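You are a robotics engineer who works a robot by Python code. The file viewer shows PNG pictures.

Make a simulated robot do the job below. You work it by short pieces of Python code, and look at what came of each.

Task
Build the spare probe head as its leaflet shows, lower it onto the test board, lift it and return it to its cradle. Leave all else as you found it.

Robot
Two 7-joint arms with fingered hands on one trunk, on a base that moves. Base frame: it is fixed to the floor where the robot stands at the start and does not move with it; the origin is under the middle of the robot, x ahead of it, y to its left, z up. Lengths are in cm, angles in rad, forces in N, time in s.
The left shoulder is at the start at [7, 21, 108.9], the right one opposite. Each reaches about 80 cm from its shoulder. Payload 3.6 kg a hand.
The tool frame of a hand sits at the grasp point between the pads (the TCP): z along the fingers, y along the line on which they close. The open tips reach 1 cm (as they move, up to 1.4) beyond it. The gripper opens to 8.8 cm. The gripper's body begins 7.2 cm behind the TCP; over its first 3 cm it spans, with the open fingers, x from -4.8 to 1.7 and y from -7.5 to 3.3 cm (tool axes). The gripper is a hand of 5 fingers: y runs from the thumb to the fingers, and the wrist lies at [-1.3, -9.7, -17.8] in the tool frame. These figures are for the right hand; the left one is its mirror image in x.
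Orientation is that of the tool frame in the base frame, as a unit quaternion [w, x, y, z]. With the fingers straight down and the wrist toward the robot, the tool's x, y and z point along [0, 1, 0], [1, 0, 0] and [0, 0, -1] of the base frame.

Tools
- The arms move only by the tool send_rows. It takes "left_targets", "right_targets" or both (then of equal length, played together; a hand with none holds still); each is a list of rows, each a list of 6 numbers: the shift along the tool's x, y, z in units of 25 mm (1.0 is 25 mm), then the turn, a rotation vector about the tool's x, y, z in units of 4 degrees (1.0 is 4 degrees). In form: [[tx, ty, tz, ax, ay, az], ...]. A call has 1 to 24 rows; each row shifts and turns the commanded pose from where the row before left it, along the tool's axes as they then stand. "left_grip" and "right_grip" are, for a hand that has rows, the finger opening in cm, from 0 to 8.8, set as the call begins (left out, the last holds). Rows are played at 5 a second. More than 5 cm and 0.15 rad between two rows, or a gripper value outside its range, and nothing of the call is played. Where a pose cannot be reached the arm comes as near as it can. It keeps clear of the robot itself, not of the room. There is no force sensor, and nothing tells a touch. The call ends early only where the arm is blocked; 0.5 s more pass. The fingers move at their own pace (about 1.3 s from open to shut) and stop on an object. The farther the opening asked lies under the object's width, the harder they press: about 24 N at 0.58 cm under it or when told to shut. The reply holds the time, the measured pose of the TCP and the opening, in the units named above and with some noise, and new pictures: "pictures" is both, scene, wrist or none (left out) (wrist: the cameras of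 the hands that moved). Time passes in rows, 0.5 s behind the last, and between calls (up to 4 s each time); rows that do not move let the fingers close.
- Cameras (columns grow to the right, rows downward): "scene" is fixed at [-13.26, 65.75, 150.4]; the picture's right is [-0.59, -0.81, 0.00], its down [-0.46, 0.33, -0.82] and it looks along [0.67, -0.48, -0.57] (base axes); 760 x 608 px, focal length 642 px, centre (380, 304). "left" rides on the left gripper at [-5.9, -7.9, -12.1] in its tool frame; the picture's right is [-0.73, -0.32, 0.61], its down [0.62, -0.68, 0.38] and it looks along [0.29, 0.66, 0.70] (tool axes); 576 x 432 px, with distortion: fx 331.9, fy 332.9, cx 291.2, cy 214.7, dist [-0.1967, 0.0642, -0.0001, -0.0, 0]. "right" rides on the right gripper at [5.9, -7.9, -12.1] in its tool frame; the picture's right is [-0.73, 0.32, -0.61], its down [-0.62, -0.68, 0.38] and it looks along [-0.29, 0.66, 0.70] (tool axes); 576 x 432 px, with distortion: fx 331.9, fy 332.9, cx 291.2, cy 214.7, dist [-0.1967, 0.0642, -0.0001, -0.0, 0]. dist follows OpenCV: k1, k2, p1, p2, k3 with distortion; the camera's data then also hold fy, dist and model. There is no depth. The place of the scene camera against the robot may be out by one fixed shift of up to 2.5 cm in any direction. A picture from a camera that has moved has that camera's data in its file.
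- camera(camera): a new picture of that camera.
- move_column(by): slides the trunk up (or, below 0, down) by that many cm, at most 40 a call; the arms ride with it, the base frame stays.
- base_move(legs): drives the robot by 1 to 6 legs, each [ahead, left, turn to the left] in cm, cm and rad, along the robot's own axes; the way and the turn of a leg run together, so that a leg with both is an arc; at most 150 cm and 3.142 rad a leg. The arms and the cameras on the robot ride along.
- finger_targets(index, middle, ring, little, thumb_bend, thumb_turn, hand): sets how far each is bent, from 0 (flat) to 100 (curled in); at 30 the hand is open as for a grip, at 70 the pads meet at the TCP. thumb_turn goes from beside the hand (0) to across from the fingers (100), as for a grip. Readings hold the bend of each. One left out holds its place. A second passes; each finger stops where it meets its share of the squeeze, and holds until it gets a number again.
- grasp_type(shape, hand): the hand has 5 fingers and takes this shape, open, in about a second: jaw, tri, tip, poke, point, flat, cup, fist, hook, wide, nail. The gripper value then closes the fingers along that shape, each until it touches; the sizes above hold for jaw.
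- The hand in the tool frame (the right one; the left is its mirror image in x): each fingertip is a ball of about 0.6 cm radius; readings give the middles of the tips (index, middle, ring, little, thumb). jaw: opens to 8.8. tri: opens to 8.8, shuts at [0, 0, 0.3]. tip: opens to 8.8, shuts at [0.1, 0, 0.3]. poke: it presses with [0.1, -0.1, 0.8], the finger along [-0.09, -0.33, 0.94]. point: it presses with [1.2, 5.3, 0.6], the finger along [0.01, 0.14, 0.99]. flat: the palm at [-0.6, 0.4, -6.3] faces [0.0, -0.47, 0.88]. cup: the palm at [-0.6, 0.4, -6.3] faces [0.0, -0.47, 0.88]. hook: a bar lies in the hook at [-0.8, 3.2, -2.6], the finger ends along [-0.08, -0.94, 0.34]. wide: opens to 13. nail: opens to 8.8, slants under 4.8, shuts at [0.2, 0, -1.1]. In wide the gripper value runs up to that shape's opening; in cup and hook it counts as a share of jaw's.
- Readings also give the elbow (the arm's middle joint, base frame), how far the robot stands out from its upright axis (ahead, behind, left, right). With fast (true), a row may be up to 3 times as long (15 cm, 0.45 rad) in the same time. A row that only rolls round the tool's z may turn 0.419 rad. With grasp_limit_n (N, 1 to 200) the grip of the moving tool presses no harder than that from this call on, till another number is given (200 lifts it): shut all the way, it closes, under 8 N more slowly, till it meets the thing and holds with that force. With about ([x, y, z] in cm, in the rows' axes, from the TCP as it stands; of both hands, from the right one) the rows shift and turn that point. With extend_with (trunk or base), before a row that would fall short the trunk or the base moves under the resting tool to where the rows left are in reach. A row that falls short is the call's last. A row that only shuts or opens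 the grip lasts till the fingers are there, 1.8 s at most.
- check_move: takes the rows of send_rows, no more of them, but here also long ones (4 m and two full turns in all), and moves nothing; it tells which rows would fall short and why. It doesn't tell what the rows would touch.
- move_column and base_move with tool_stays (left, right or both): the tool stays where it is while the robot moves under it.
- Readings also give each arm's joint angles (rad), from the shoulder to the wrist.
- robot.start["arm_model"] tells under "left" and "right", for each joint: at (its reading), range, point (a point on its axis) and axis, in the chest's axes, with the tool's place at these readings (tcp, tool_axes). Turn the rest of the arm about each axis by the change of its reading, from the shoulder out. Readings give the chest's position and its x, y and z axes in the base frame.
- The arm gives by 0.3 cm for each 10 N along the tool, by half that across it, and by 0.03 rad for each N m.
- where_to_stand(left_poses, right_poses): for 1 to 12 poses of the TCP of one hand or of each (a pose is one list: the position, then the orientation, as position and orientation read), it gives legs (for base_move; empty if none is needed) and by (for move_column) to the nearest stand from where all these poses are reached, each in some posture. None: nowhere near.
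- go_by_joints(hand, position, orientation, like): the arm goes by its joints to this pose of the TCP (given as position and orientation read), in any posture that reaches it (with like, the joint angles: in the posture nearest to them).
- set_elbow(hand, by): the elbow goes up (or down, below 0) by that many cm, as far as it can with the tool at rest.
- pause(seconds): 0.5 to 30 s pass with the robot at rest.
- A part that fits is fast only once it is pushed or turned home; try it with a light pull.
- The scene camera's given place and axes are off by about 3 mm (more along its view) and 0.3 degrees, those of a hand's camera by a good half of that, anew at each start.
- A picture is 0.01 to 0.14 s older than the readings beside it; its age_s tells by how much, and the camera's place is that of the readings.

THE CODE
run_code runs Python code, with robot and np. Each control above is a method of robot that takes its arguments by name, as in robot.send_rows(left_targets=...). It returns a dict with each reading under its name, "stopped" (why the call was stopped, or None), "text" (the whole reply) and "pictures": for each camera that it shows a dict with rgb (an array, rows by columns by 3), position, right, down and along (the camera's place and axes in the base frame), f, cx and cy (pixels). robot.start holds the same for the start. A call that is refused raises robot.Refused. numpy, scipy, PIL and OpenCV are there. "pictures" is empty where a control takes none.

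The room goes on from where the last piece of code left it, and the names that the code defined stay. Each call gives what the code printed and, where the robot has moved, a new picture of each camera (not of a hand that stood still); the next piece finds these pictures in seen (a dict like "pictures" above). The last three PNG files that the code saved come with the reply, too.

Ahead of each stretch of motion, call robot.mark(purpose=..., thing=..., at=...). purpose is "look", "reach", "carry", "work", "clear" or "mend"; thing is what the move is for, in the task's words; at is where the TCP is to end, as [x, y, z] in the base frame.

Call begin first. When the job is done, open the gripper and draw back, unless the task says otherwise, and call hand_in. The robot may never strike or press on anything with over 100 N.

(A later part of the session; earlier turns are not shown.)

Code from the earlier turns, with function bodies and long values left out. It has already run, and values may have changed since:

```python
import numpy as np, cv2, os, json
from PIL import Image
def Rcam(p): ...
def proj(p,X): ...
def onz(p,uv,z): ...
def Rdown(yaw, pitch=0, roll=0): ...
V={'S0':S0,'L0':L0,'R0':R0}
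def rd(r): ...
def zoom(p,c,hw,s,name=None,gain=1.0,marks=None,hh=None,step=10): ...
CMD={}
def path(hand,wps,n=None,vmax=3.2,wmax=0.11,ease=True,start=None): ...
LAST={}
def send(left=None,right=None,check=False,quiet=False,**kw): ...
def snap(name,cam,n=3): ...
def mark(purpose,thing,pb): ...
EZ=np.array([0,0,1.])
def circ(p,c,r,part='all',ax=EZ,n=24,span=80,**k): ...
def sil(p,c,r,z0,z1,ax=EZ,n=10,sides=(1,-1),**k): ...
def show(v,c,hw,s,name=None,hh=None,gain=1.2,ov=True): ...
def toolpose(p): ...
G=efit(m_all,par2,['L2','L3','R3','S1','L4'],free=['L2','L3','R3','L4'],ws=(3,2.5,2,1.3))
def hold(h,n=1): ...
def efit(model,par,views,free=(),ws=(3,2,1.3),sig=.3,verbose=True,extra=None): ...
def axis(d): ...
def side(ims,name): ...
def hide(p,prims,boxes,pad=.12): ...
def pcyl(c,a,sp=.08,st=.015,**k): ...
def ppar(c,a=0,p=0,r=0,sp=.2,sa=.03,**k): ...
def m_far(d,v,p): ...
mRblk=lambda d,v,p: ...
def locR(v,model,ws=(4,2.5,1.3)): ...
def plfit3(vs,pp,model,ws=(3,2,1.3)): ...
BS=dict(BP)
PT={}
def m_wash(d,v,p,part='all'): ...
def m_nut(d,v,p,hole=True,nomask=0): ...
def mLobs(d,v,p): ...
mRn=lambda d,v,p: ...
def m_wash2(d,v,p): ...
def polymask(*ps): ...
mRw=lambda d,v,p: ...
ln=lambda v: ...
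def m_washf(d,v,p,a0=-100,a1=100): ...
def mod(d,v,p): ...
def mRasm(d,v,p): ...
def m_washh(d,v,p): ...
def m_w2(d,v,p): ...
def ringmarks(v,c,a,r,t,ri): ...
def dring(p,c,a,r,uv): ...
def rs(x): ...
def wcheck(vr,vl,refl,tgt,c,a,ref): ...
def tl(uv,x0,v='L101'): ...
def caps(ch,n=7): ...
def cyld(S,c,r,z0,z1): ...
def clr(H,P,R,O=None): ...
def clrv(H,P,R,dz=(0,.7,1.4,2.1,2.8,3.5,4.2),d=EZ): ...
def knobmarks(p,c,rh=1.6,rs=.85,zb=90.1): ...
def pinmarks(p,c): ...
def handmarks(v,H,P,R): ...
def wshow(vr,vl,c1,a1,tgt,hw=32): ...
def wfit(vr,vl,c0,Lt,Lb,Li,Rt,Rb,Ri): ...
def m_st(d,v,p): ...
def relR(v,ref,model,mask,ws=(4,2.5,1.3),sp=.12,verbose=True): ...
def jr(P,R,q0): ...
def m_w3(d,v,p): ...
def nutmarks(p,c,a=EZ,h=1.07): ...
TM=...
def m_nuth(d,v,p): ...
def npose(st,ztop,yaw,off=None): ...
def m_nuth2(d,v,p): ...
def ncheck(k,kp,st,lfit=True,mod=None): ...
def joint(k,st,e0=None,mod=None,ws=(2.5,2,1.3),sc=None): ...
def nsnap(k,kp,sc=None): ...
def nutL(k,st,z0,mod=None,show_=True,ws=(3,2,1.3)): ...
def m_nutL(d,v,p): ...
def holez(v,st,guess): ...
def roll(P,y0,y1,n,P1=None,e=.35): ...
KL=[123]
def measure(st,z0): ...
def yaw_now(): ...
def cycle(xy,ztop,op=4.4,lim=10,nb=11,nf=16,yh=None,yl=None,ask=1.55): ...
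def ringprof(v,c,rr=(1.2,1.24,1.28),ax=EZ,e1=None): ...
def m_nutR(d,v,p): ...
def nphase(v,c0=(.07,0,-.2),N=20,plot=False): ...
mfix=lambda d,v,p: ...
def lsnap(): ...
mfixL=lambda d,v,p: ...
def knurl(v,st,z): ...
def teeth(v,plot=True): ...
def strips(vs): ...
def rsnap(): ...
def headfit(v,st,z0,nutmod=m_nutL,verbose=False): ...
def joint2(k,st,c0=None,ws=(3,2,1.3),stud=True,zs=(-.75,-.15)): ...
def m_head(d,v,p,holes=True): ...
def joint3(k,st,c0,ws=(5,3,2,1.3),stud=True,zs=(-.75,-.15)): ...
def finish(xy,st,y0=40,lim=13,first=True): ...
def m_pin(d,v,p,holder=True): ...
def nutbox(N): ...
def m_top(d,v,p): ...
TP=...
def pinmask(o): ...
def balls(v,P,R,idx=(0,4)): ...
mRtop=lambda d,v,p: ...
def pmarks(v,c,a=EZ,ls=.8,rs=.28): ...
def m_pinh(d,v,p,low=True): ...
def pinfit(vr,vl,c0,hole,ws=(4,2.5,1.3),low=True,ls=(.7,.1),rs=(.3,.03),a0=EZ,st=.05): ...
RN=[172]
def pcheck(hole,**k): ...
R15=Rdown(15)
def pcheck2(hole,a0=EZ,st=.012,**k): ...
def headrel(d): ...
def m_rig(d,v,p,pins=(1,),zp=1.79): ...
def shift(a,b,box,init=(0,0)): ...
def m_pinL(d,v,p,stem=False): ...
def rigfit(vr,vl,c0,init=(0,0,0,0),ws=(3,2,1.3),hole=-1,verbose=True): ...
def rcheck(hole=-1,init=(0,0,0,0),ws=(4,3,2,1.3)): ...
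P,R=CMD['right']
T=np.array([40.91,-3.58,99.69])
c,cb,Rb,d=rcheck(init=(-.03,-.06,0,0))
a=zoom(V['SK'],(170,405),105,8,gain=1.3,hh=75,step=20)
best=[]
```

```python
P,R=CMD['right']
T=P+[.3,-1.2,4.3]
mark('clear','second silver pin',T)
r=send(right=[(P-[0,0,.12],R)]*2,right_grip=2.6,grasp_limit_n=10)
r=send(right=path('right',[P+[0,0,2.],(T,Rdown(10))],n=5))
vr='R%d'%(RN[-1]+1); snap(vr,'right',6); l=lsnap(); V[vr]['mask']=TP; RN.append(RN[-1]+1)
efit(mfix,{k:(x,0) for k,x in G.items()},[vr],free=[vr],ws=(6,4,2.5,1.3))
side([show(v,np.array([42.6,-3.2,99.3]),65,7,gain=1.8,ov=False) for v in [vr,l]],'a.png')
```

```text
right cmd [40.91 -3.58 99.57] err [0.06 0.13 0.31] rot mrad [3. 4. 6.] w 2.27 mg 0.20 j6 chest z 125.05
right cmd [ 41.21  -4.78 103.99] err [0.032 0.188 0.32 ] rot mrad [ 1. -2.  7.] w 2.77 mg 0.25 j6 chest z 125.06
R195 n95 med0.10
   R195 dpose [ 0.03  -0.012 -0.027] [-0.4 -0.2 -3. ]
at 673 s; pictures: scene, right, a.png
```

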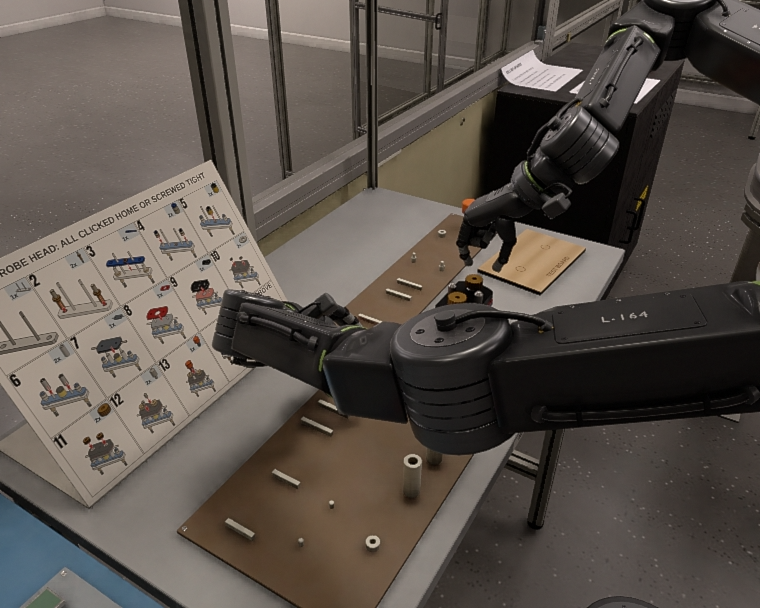

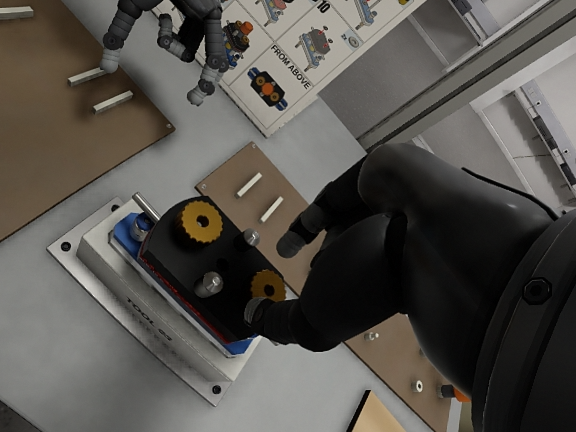

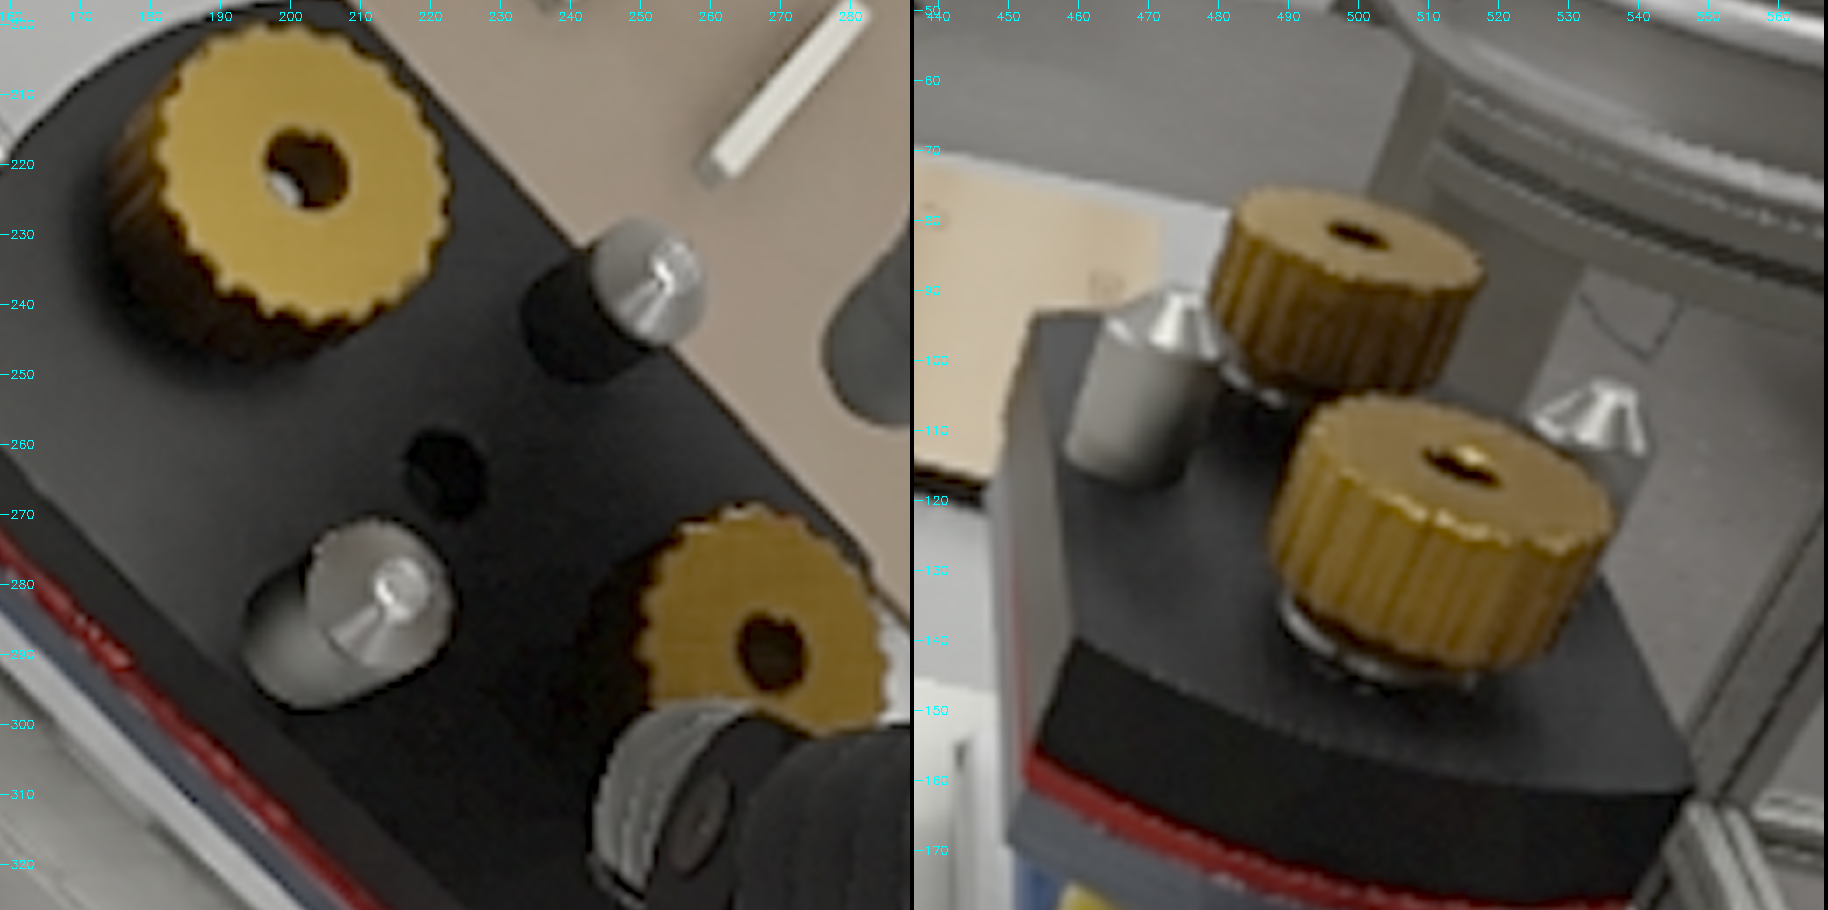

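```python
vr,vl='R195','L%d'%KL[-1]
def m_full(d,v,p):
    cb,Rb=headrel(d); a=Rb[:,2]; k=dict(nomask=1)
    cs=[cb+Rb@[s*BS['pd'],0,d[z]] for s,z in ((1,'zF'),(-1,'zN'))]
    o=hide(p,m_rig(d,v,p),[(c-a*.9,Rb,(.62,.62,.95)) for c in cs])
    for i,c in enumerate(cs):
        if p['cam']=='right': o+=[circ(p,c-a*.39,.595,ax=a,n=20),sil(p,c,.595,-1.6,-.6,ax=a,n=4,wt=.7)]
        else:
            o+=[circ(p,c-a*.39,.595,'front',ax=a,n=8,span=45,**k),circ(p,c,.22,'back',ax=a,n=4,span=50,wt=.5,**k)]
    return o
def pfull(init=(0,0,0,0),sp=.15):
    par={'b_'+k:x for k,x in ppar([BS['x']+init[0],-3.25+init[1],BS['z']+init[2]],a=0,sp=sp,sa=.03).items()}; par['b_p']=(init[3],.01); par['b_r']=(0,.01); return par
for v,sp,sr in ((vr,.05,.002),(vl,.02,.0006)): V[v]['prior']=(V[v]['position'].copy(),Rcam(V[v])); V[v]['sp']=sp; V[v]['sr']=sr
par=pfull(); par.update(zF=(1.8,.2),zN=(1.8,.2))
d=efit(lambda d,v,p:m_full(d,v,p)+mfix(G,v,p),par,[vr,vl],free=[vr,vl],ws=(3,2,1.3))
d_=efit(m_full,{k:(x,.2 if k in('zF','zN') else 0) for k,x in d.items()},[vr],ws=(2,1.3))
d_=efit(m_full,{k:(x,.2 if k in('zF','zN') else 0) for k,x in d.items()},[vl],ws=(2,1.3))
side([show(v,np.array([42.6,-3.2,99.6]),48,10,gain=1.8) for v in [vr,vl]],'a.png')
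```

```text
R195 n281 med0.17 | L194 n261 med0.17
  b_x=42.785(8) b_y=-3.310(9) b_z=98.646(9) b_a=0.006(1) b_p=0.004(1) b_r=0.001(1) zF=1.844(9) zN=1.809(11)
   R195 dpose [0.04  0.015 0.008] [-0.4  1.1 -0.2]
   L194 dpose [-0.011 -0.003  0.01 ] [ 0.1 -0.4 -0.3]
R195 n186 med0.24
  zF=1.829(14) zN=1.802(12)
L194 n167 med0.24
  zF=1.866(9) zN=1.847(8)
at 673 s; pictures: a.png
```

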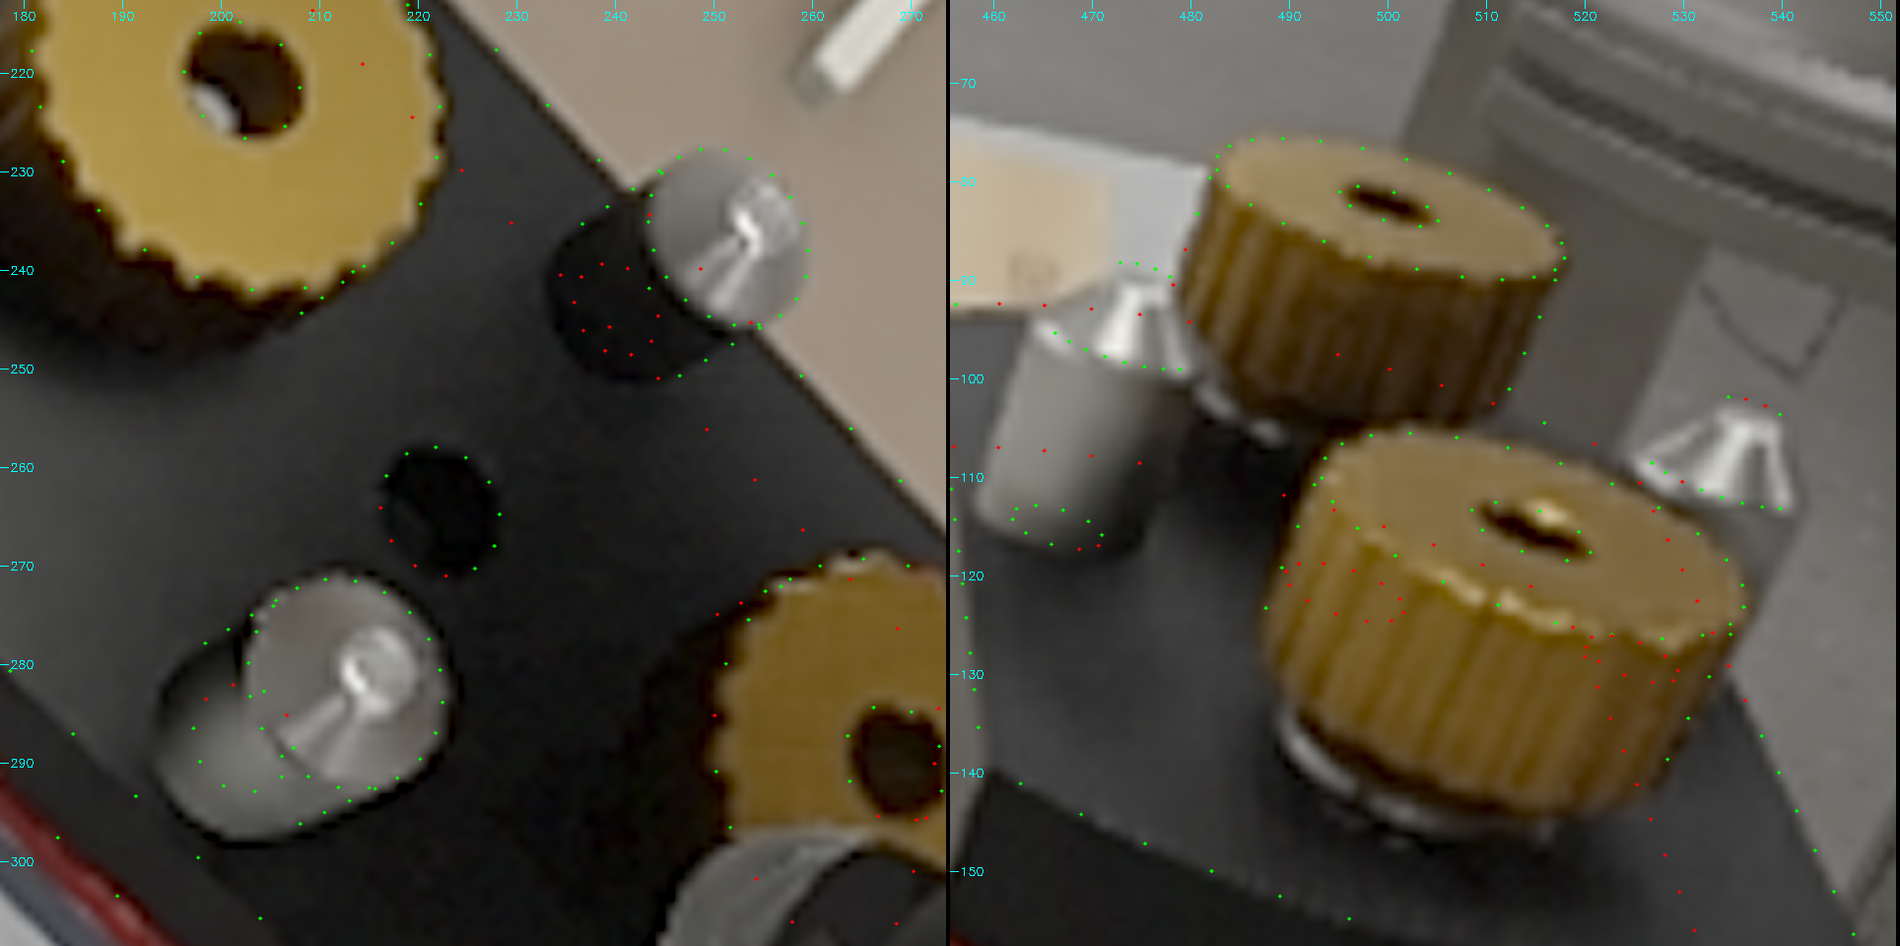

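```python
q=np.array(LAST['right_joint angles'])
for y in (5,15,25,35):
    print('yaw',y)
    for nm,P,dy in [('knob',[60.6,-45.05,91.1],0),('knob hi',[60.6,-45.05,95],0),('cradle',[42.8,-3.4,102.2],0),('cradle hi',[42.8,-3.4,109.5],0),('mid',[43.5,-20,109.5],-3),('board hi',[44.25,-39.05,107],-6),('board',[44.25,-39.05,101.5],-6)]:
        o=jr(np.array(P),Rdown(y+dy),q); print('  ',nm,'mg %.2f j%d err %.2f'%o[1:4],o[0])
print(PT['knob'])
```

```text
yaw 5
   knob mg 0.64 j6 err 0.00 [ 1.071  0.788 -1.08   0.788  1.367 -0.778 -0.207]
   knob hi mg 0.60 j6 err 0.00 [ 1.169  0.855 -1.194  0.886  1.406 -0.818 -0.127]
   cradle mg 0.30 j6 err 0.00 [ 1.934  0.359 -2.105  2.03   0.997 -1.109  1.801]
   cradle hi mg 0.33 j6 err 0.00 [ 2.133  0.375 -2.072  2.036  1.233 -1.087  1.687]
   mid mg 0.25 j6 err 0.00 [ 2.018  0.974 -1.987  2.188  1.125 -1.16   1.298]
   board hi mg 0.35 j6 err 0.00 [ 1.432  1.442 -1.409  1.991  1.19  -1.066  0.658]
   board mg 0.46 j6 err 0.00 [ 1.154  1.426 -1.283  1.977  1.064 -0.953  0.711]
yaw 15
   knob mg 0.57 j6 err 0.00 [ 1.084  0.732 -1.002  0.64   1.516 -0.848 -0.576]
   knob hi mg 0.54 j6 err 0.00 [ 1.171  0.812 -1.137  0.76   1.565 -0.874 -0.472]
   cradle mg 0.34 j6 err 0.00 [ 1.84   0.457 -2.011  2.042  0.946 -1.072  1.568]
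   cradle hi mg 0.36 j6 err 0.00 [ 2.049  0.465 -1.992  2.048  1.19  -1.054  1.476]
   mid mg 0.31 j6 err 0.00 [ 1.905  1.041 -1.857  2.172  1.163 -1.105  1.048]
   board hi mg 0.41 j6 err 0.00 [ 1.348  1.452 -1.319  1.944  1.326 -1.004  0.395]
   board mg 0.53 j6 err 0.00 [ 1.071  1.435 -1.192  1.93   1.216 -0.882  0.43 ]
yaw 25
   knob mg 0.31 j4 err 0.02 [ 1.153  0.61  -0.877  0.346  1.577 -0.972 -0.982]
   knob hi mg 0.44 j6 err 0.00 [ 1.204  0.733 -1.091  0.564  1.694 -0.976 -0.818]
   cradle mg 0.39 j6 err 0.00 [ 1.739  0.54  -1.904  2.038  0.944 -1.024  1.307]
   cradle hi mg 0.40 j6 err 0.00 [ 1.958  0.541 -1.903  2.044  1.19  -1.015  1.236]
   mid mg 0.36 j6 err 0.00 [ 1.805  1.085 -1.744  2.141  1.243 -1.049  0.787]
   board hi mg 0.44 j6 err 0.00 [ 1.313  1.45  -1.279  1.885  1.483 -0.973  0.119]
   board mg 0.57 j6 err 0.00 [ 1.036  1.432 -1.148  1.871  1.397 -0.849  0.127]
yaw 35
   knob mg 0.17 j4 err 0.74 [ 1.238  0.58  -1.232  0.204  1.992 -1.014 -1.255]
   knob hi mg 0.19 j4 err 0.27 [ 1.3    0.598 -1.177  0.227  1.891 -1.093 -1.197]
   cradle mg 0.44 j6 err 0.00 [ 1.644  0.6   -1.8    2.019  0.994 -0.97   1.027]
   cradle hi mg 0.44 j6 err 0.00 [ 1.871  0.599 -1.815  2.025  1.236 -0.973  0.975]
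   mid mg 0.41 j6 err 0.00 [ 1.728  1.108 -1.658  2.098  1.359 -1.003  0.516]
   board hi mg 0.44 j6 err 0.00 [ 1.323  1.436 -1.286  1.816  1.645 -0.978 -0.158]
   board mg 0.56 j6 err 0.00 [ 1.043  1.418 -1.145  1.802  1.582 -0.858 -0.178]
[ 60.669 -44.853  92.176]
at 673 s; pictures: none, as the robot has not moved
```

```python
P,R=CMD['right']
HOV=np.array([60.55,-45.08,93.3])
mark('reach','orange knob',HOV-[0,0,2.2])
r=robot.grasp_type(shape='tri',hand='right'); LAST.update(rd(r))
pth=path('right',[(P+[3,-7,.6],Rdown(11)),(HOV+[-3.5,7,6.5],Rdown(14.5)),(HOV+[-.2,.3,2.0],R15),(HOV,R15)],n=20)
r=send(right=pth,right_grip=5.4,grasp_limit_n=13)
vr='R%d'%(RN[-1]+1); snap(vr,'right',5); RN.append(RN[-1]+1); V[vr]['mask']=TM
l=lsnap(); k0=np.array(PT['knob'])
print(LAST['right_fingertips'])
side([zoom(V[vr],proj(V[vr],k0-[0,0,2])[0],80,6,gain=1.5,marks=knobmarks(V[vr],k0,1.72,.92)),zoom(V[l],proj(V[l],k0-[0,0,1])[0],40,12,gain=1.5,marks=knobmarks(V[l],k0,1.72,.92))],'a.png')
```

```text
right cmd [ 60.55 -45.08  93.3 ] err [0.486 0.111 0.37 ] rot mrad [2. 1. 5.] w 5.35 mg 0.66 j4 chest z 124.79
[[0.69, 3.17, 0.25], [-0.84, 3.27, 0.28], [-2.07, -0.64, -4.61], [-3.12, -0.76, -5.21], [0.02, -3.29, 0.31]]
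at 679 s; pictures: scene, right, a.png
```

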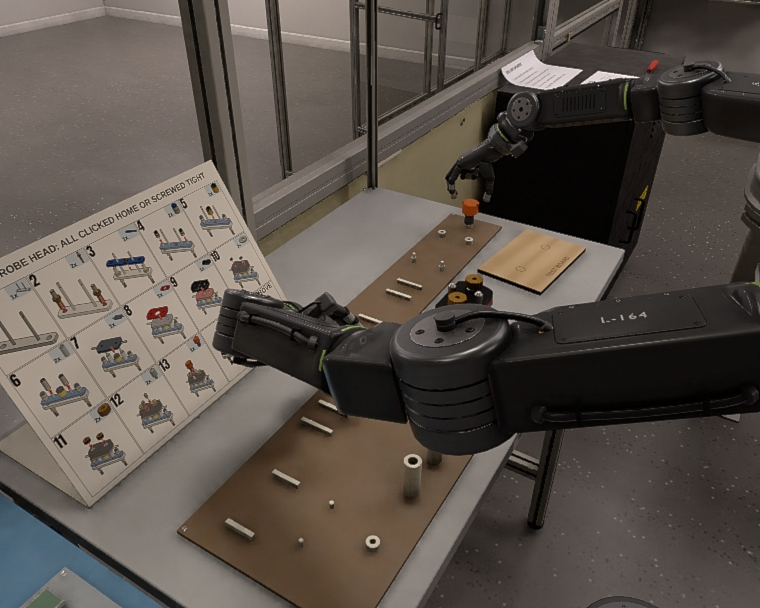

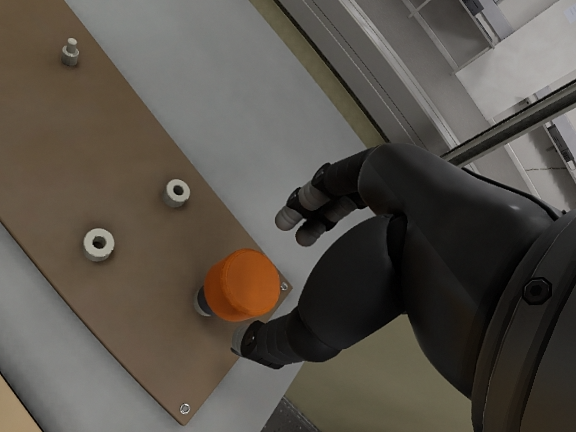

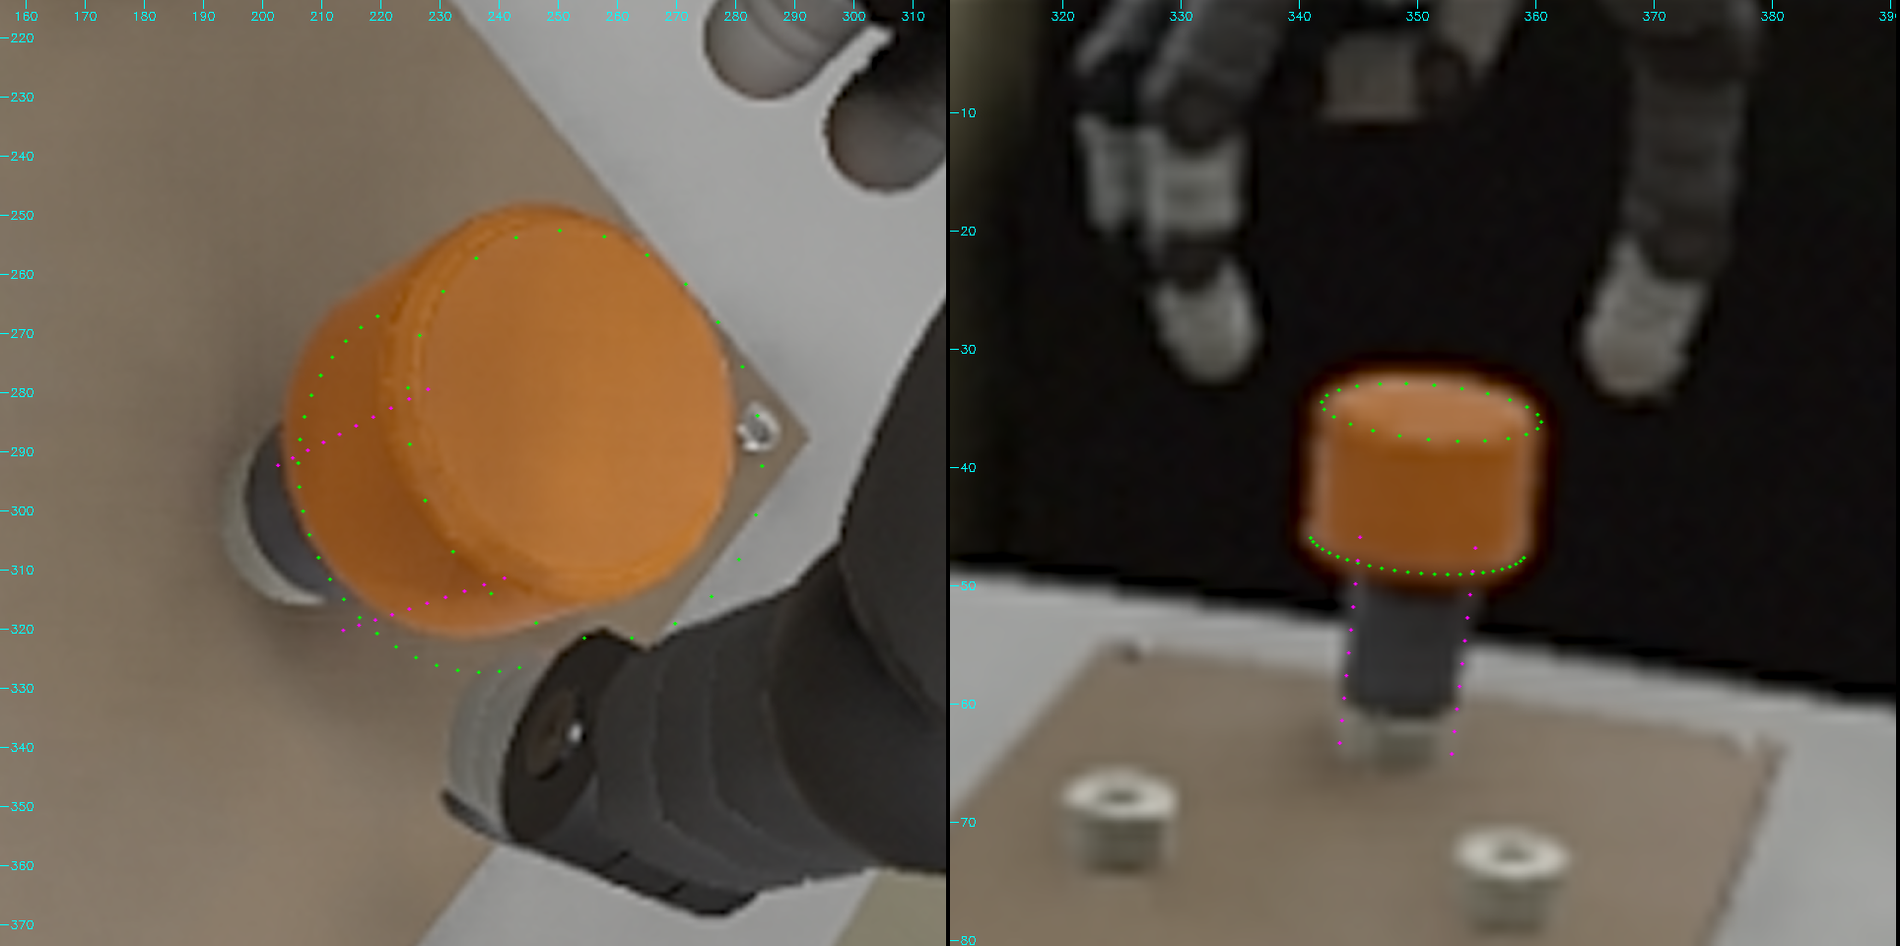

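```python
vr,vl='R%d'%RN[-1],'L%d'%KL[-1]
efit(m_far,{k:(x,0) for k,x in G.items()},[vr],free=[vr],ws=(6,4,2.5,1.3))
def m_knob0(d,v,p):
    c=np.array([d['x'],d['y'],d['z']]); a=axis(d); k=dict(nomask=1); r=d['r']
    if p['cam']=='right':
        return [circ(p,c,r-d['ch'],'back',ax=a,n=16,span=60,**k),sil(p,c,r,-d['hh']+.3,-.35,ax=a,n=6,**k),circ(p,c-a*d['hh'],r,'front',ax=a,n=16,span=70,**k),circ(p,c-a*d['hs'],d['rs'],'front',ax=a,n=8,span=60,**k)]
    return [circ(p,c,r-d['ch'],'back',ax=a,n=10,span=60,**k),sil(p,c,r,-d['hh']+.3,-.35,ax=a,n=6,**k),circ(p,c-a*d['hh'],r,'front',ax=a,n=12,span=70,**k),circ(p,c-a*d['hs'],d['rs'],'front',ax=a,n=6,span=50,**k),sil(p,c,d['rs'],-d['hs']+.2,-d['hh']-1.2,ax=a,n=5,**k)]
for v,sp,sr in ((vr,.06,.002),(vl,.03,.001)): V[v]['prior']=(V[v]['position'].copy(),Rcam(V[v])); V[v]['sp']=sp; V[v]['sr']=sr
par=pcyl(np.array([60.72,-44.75,92.25]),EZ,.3,.01,r=(1.68,.1),ch=(.2,.05),hh=(2.15,.2),hs=(4.6,.3),rs=(.9,.1))
KN=efit(lambda d,v,p:m_knob0(d,v,p)+m_far(G,v,p),par,[vr,vl],free=[vr,vl],ws=(6,4,2.5,1.3))
P,R=toolpose(V[vr]); c=np.array([KN['x'],KN['y'],KN['z']]); print('tool-cmd',P-CMD['right'][0],'in tool',R.T@(c-P))
side([show(vr,c-[0,0,2],60,8,gain=1.5),show(vl,c-[0,0,2.5],24,20,gain=1.5)],'a.png')
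```

```text
R196 n24 med0.12
   R196 dpose [-0.167 -0.091  0.141] [-0.2  0.4 -1.8]
R196 n75 med0.13 | L195 n104 med0.10
  x=60.642(24) y=-44.669(21) z=92.346(35) tx=0.004(5) ty=-0.000(4) r=1.707(6) ch=0.148(21) hh=2.232(28) hs=4.796(33) rs=0.990(14)
   R196 dpose [-0.009  0.011  0.035] [-0.2  0.1  0.2]
   L195 dpose [ 0.006 -0.003  0.009] [ 0.3 -0.5 -0.6]
tool-cmd [0.403 0.018 0.373] in tool [ 0.459 -0.196  1.328]
at 679 s; pictures: a.png
```

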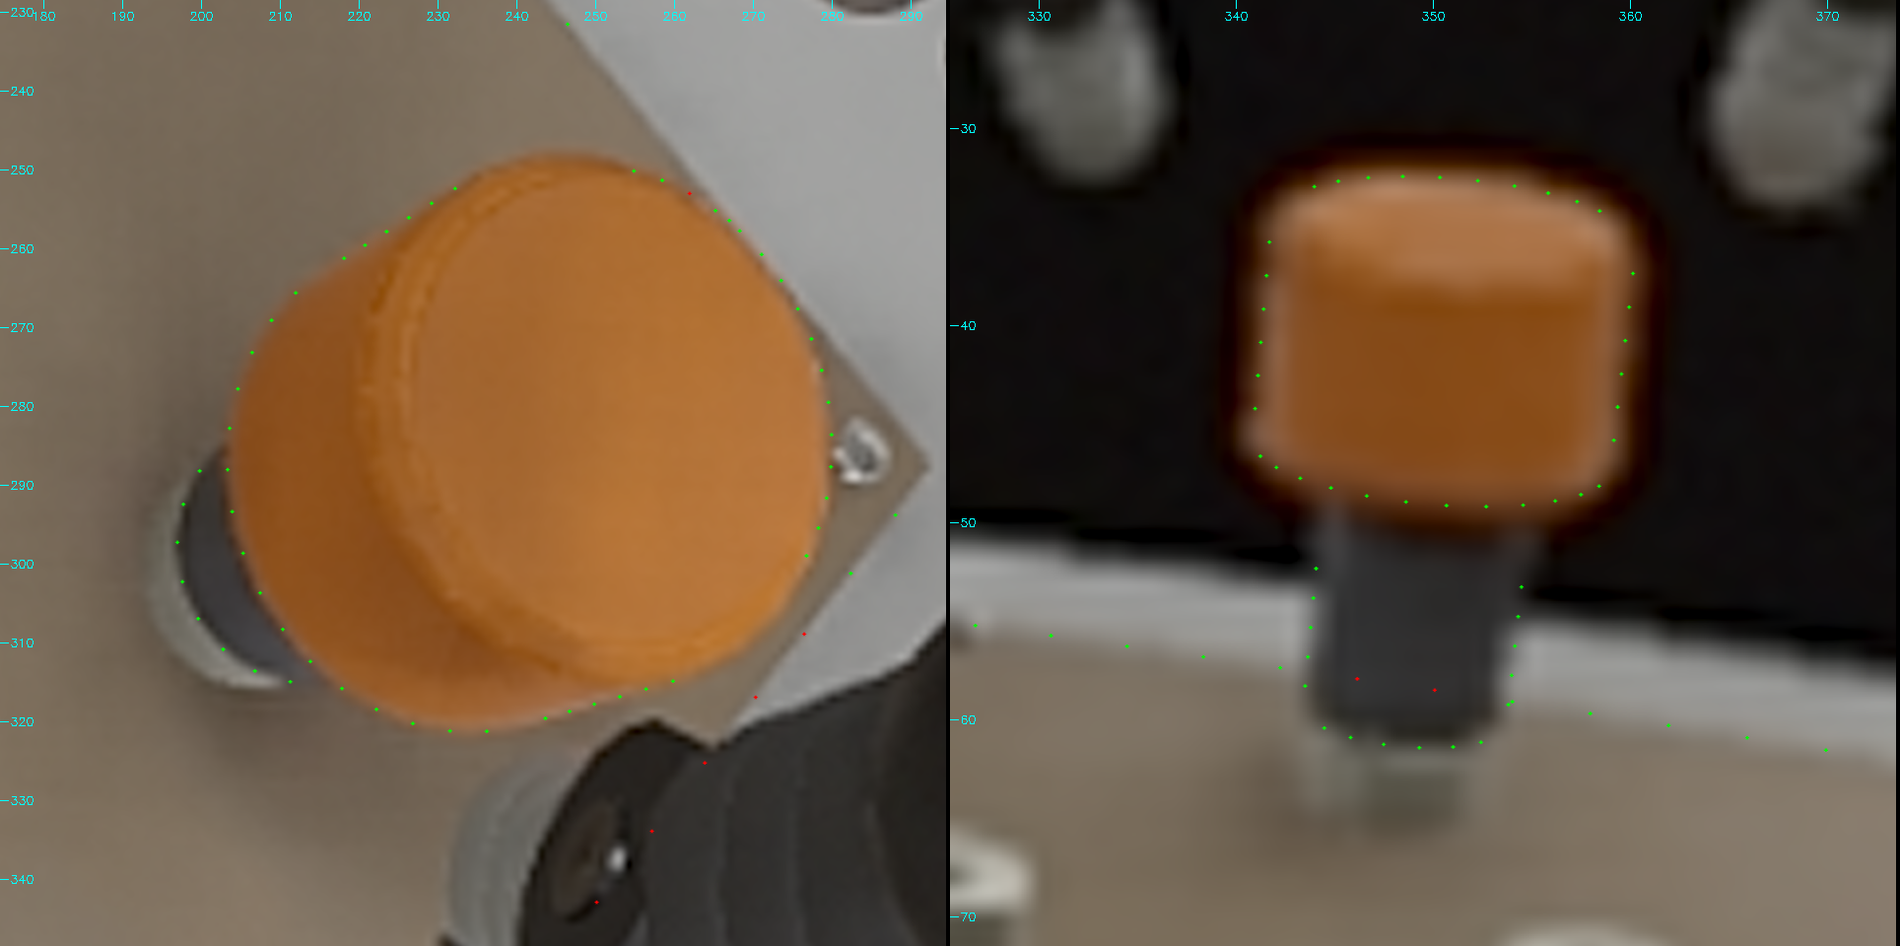

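```python
Pc,Rc_=CMD['right']
T=Pc+R@(R.T@(c-P)-np.array([-.04,-.02,-.8]))+[.05,0,0]; print(T)
mark('reach','orange knob',T)
r=send(right=path('right',[np.r_[T[:2],Pc[2]-.9],T],n=5))
def kfit(model_fix,c0,ref,mask,dims=None,ws=(4,2.5,1.3),st=.02):
    vr='R%d'%(RN[-1]+1); snap(vr,'right',5); vl=lsnap(); P,R=relR(vr,ref,model_fix,mask,verbose=False); RN.append(RN[-1]+1)
    for v,sp,sr in ((vr,.06,.002),(vl,.03,.001)): V[v]['prior']=(V[v]['position'].copy(),Rcam(V[v])); V[v]['sp']=sp; V[v]['sr']=sr
    par={k:(x,0) for k,x in KN.items()}; par.update(pcyl(c0,EZ,.1,st))
    def mm(d,v,p):
        o=m_knob0(d,v,p)
        if p['cam']=='right': o=pinmask(o)
        return o+model_fix(G,v,p)
    d=efit(mm,par,[vr,vl],free=[vr,vl],ws=ws); P,R=toolpose(V[vr]); c=np.array([d['x'],d['y'],d['z']]); print('tool-cmd',P-CMD['right'][0],'in tool',R.T@(c-P))
    side([show(vr,c-[0,0,2],60,8,gain=1.5),show(vl,c-[0,0,2.5],30,16,gain=1.5)],'a.png'); return c,axis(d),P,R
c,a,P,R=kfit(m_far,c,'R196',TM)
```

```text
[ 60.297 -44.644  91.172]
right cmd [ 60.297 -44.644  91.172] err [0.414 0.221 0.228] rot mrad [ 1. -2.  5.] w 5.35 mg 0.66 j4 chest z 124.79
tool-cmd [0.251 0.062 0.454]
R197 n44 med0.07 | L196 n104 med0.12
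  x=60.655(23) y=-44.687(23) z=92.330(28) tx=0.003(4) ty=-0.004(4)
   R197 dpose [-0.004  0.014  0.022] [-0.3  0.   0.4]
   L196 dpose [ 0.006 -0.001  0.01 ] [ 0.2 -0.5 -0.5]
tool-cmd [0.248 0.075 0.477] in tool [-0.142  0.075 -0.681]
at 681 s; pictures: scene, right, a.png
```

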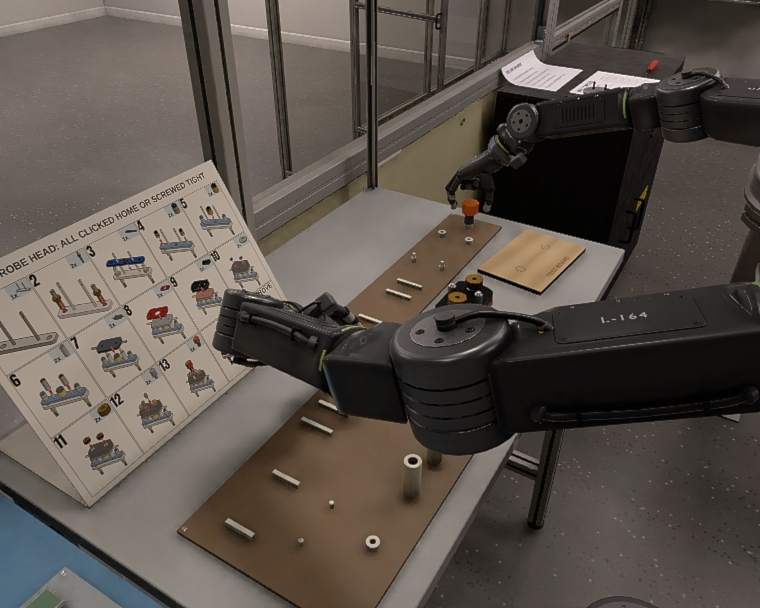

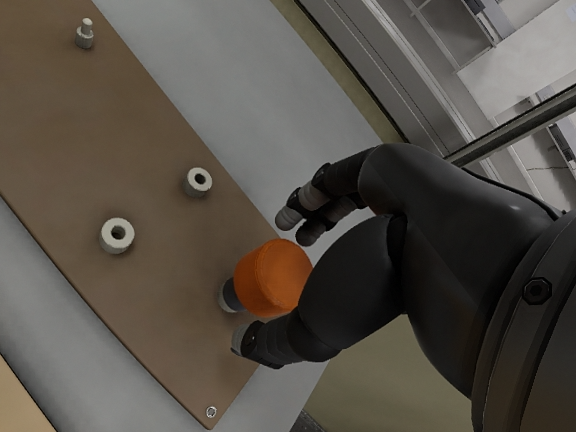

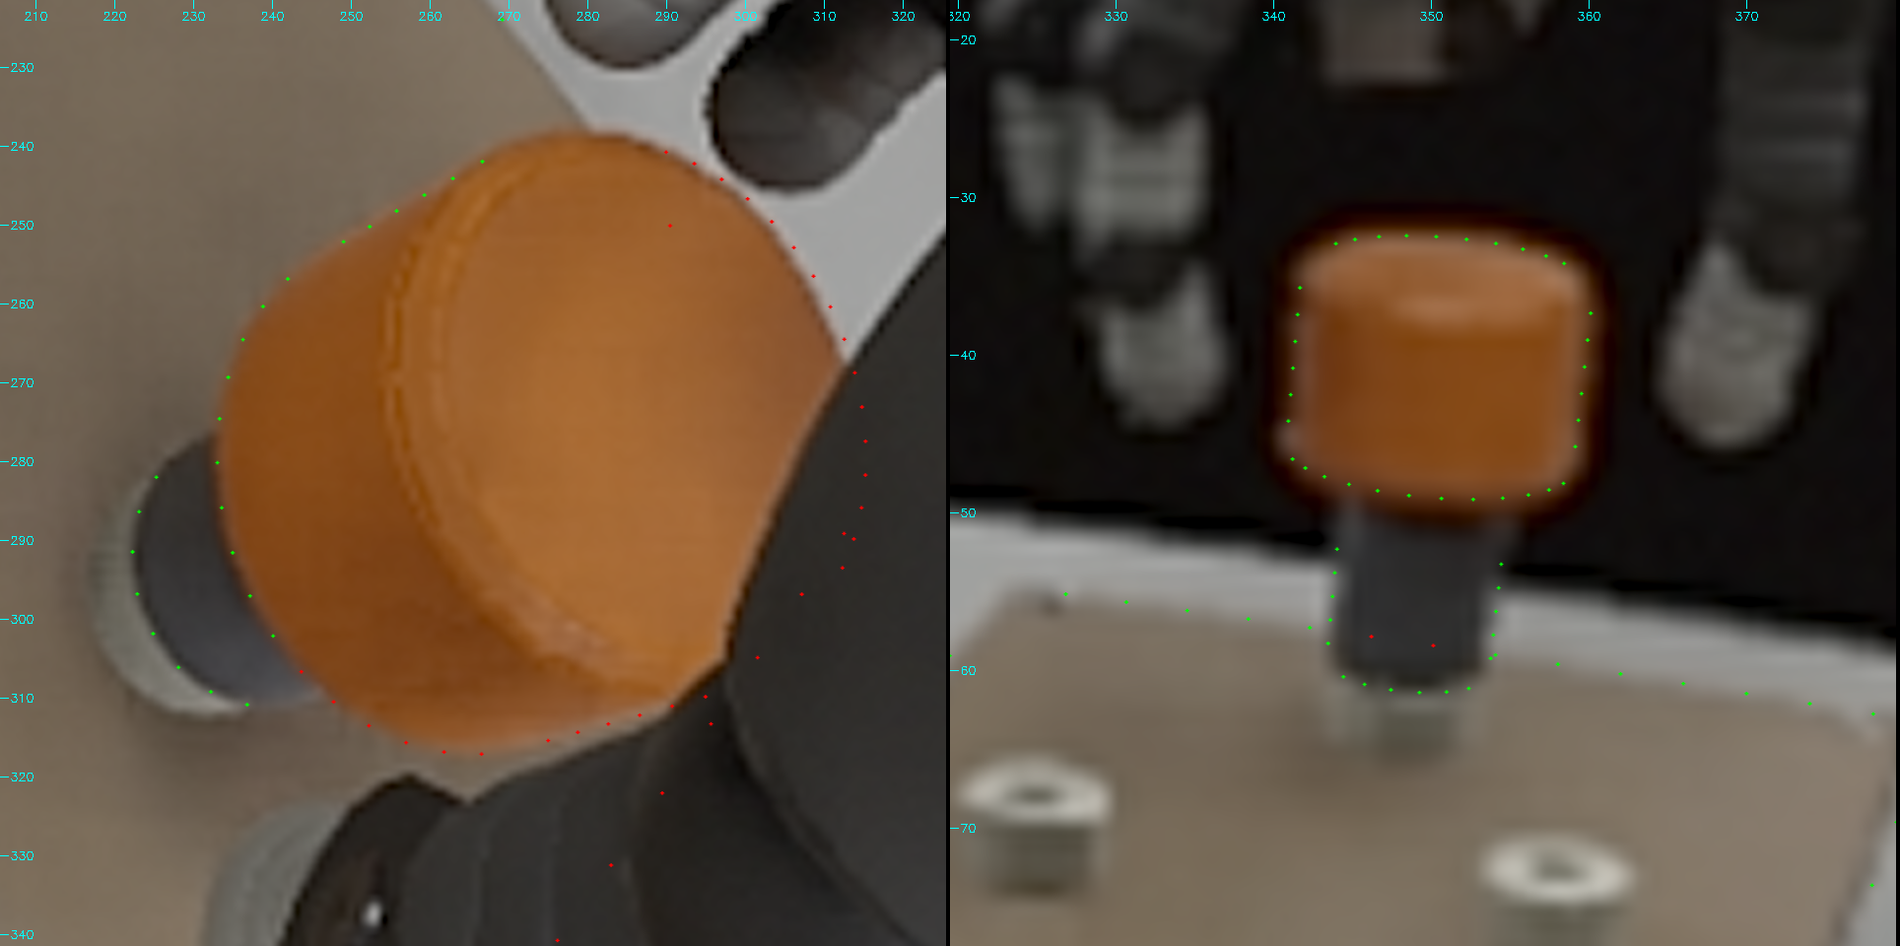

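```python
Pc,Rc_=CMD['right']
T=Pc+R@np.array([-.1,.09,.13])
r=send(right=[(T,Rc_)]*2,right_grip=4.2,quiet=True)
r=send(right=hold('right',1),right_grip=2.4,grasp_limit_n=14)
print(LAST['right_fingertips'])
c,a,P,R=kfit(m_far,c,'R197',TM,st=.03)
```

```text
right cmd [ 60.41  -44.716  91.042] err [0.296 0.101 0.338] rot mrad [2. 4. 5.] w 2.74 mg 0.64 j4 chest z 124.79
[[0.86, 1.86, 0.29], [-0.77, 2.08, 0.34], [-2.05, -0.66, -5.13], [-3.03, -0.7, -5.62], [-0.05, -2.02, 0.18]]
tool-cmd [0.214 0.089 0.365]
R198 n45 med0.06 | L197 n103 med0.14
  x=60.768(23) y=-44.646(23) z=92.350(28) tx=0.021(4) ty=-0.009(4)
   R198 dpose [-0.002  0.005 -0.002] [-0.4 -0.2  0.1]
   L197 dpose [0.003 0.002 0.011] [ 0.1 -0.3 -0.4]
tool-cmd [0.215 0.09  0.366] in tool [-0.056  0.131 -0.942]
at 683 s; pictures: scene, right, a.png
```

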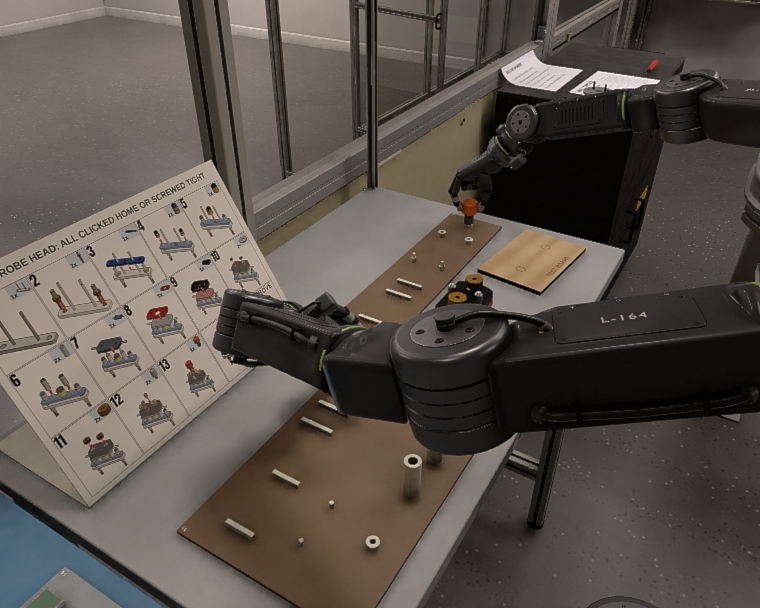

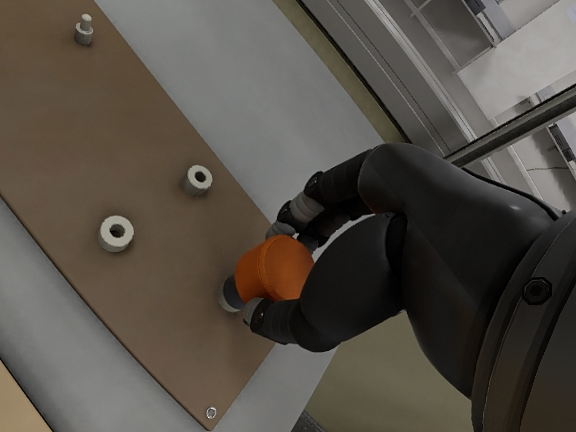

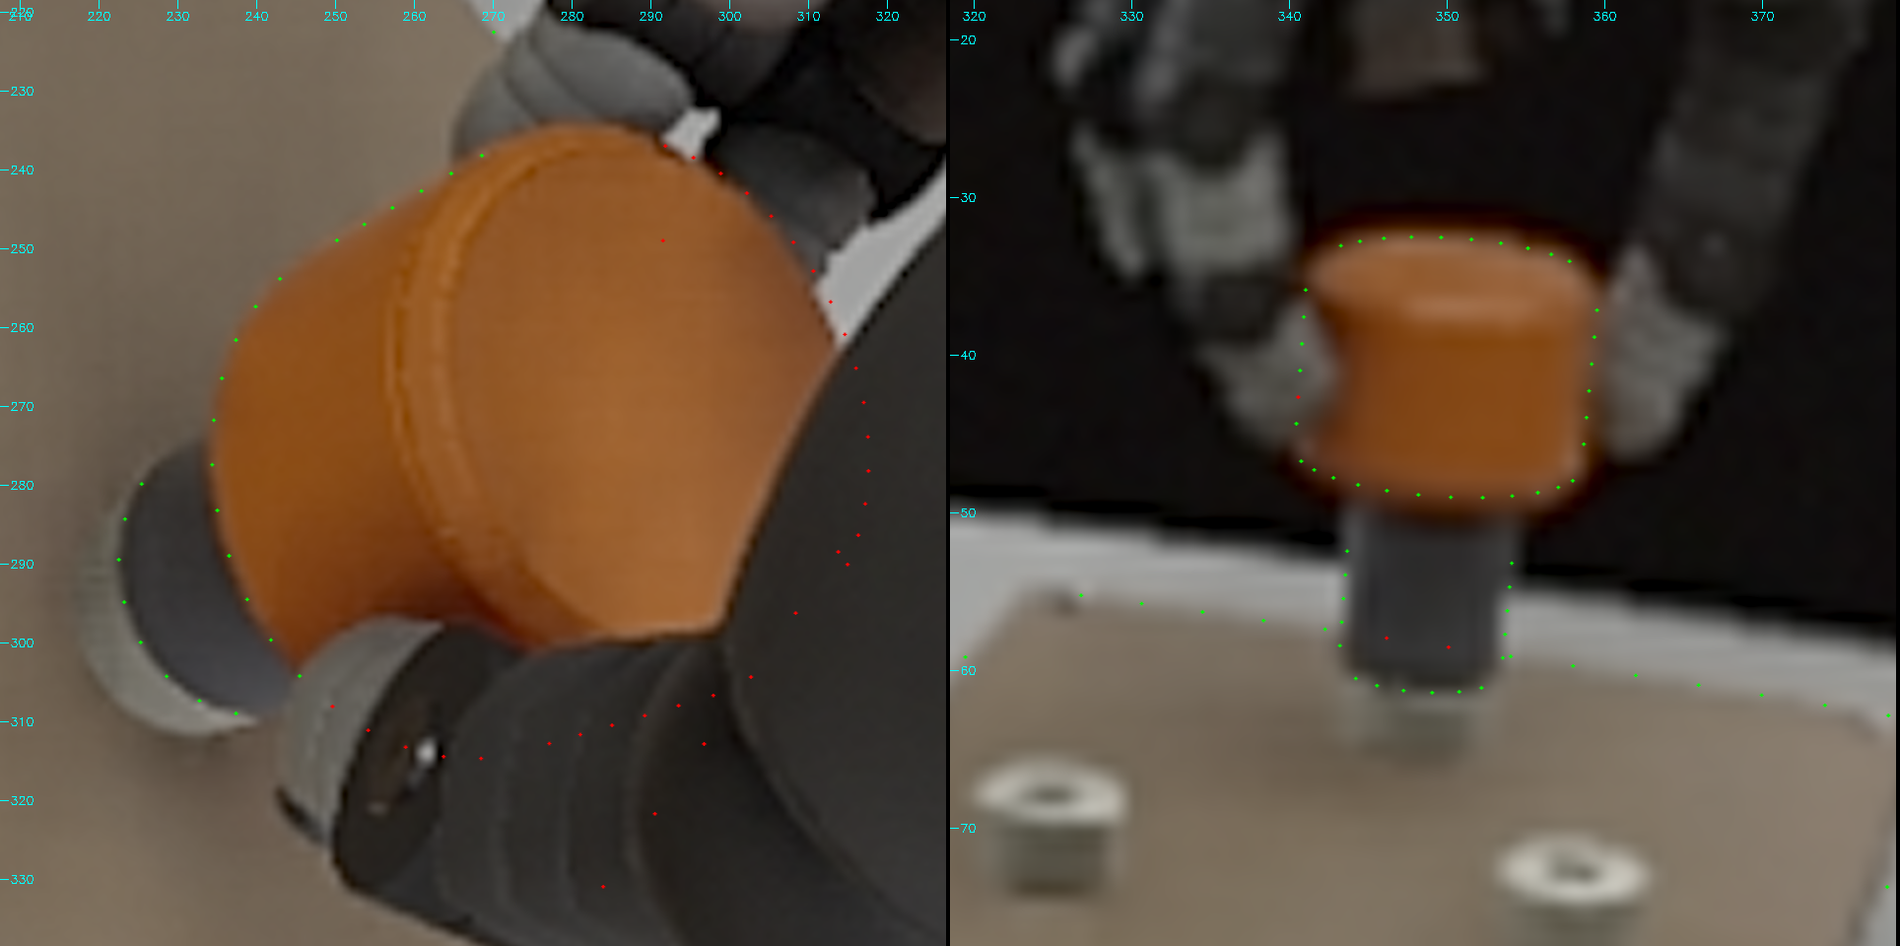

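```python
Pc,Rc_=CMD['right']
KO=np.array([-.056,.1,-.94])
HOV=np.array([42.785,-3.31,105.6])-R15@KO-np.array([.02,.1,.22]); print(HOV)
mark('carry','orange knob',HOV-[0,0,2.1])
pth=path('right',[Pc+[-.05,0,1.2],Pc+[-.1,0,3.0]],n=4,ease=False)
pth+=path('right',[Pc+[-3.5,6,11],HOV+[2.5,-7.5,3.4],HOV+[0,-.4,2.1],HOV],n=20,start=pth[-1])
r=send(right=pth)
vr='R%d'%(RN[-1]+1); snap(vr,'right',5); RN.append(RN[-1]+1); vl=lsnap()
print(LAST['right_fingertips'])
side([show(vr,np.array([42.8,-3.3,101]),80,6,gain=1.7,ov=False),show(vl,np.array([42.8,-3.3,101.5]),60,8,gain=1.7,ov=False)],'a.png')
```

```text
[ 42.654  -3.382 104.44 ]
right cmd [ 42.654  -3.382 104.44 ] err [0.048 0.37  0.29 ] rot mrad [0. 3. 5.] w 2.67 mg 0.34 j6 chest z 124.86
[[0.77, 1.92, 0.29], [-0.75, 1.88, 0.29], [-2.0, -0.39, -5.47], [-3.02, -0.36, -5.95], [-0.02, -2.11, 0.18]]
at 689 s; pictures: scene, right, a.png
```

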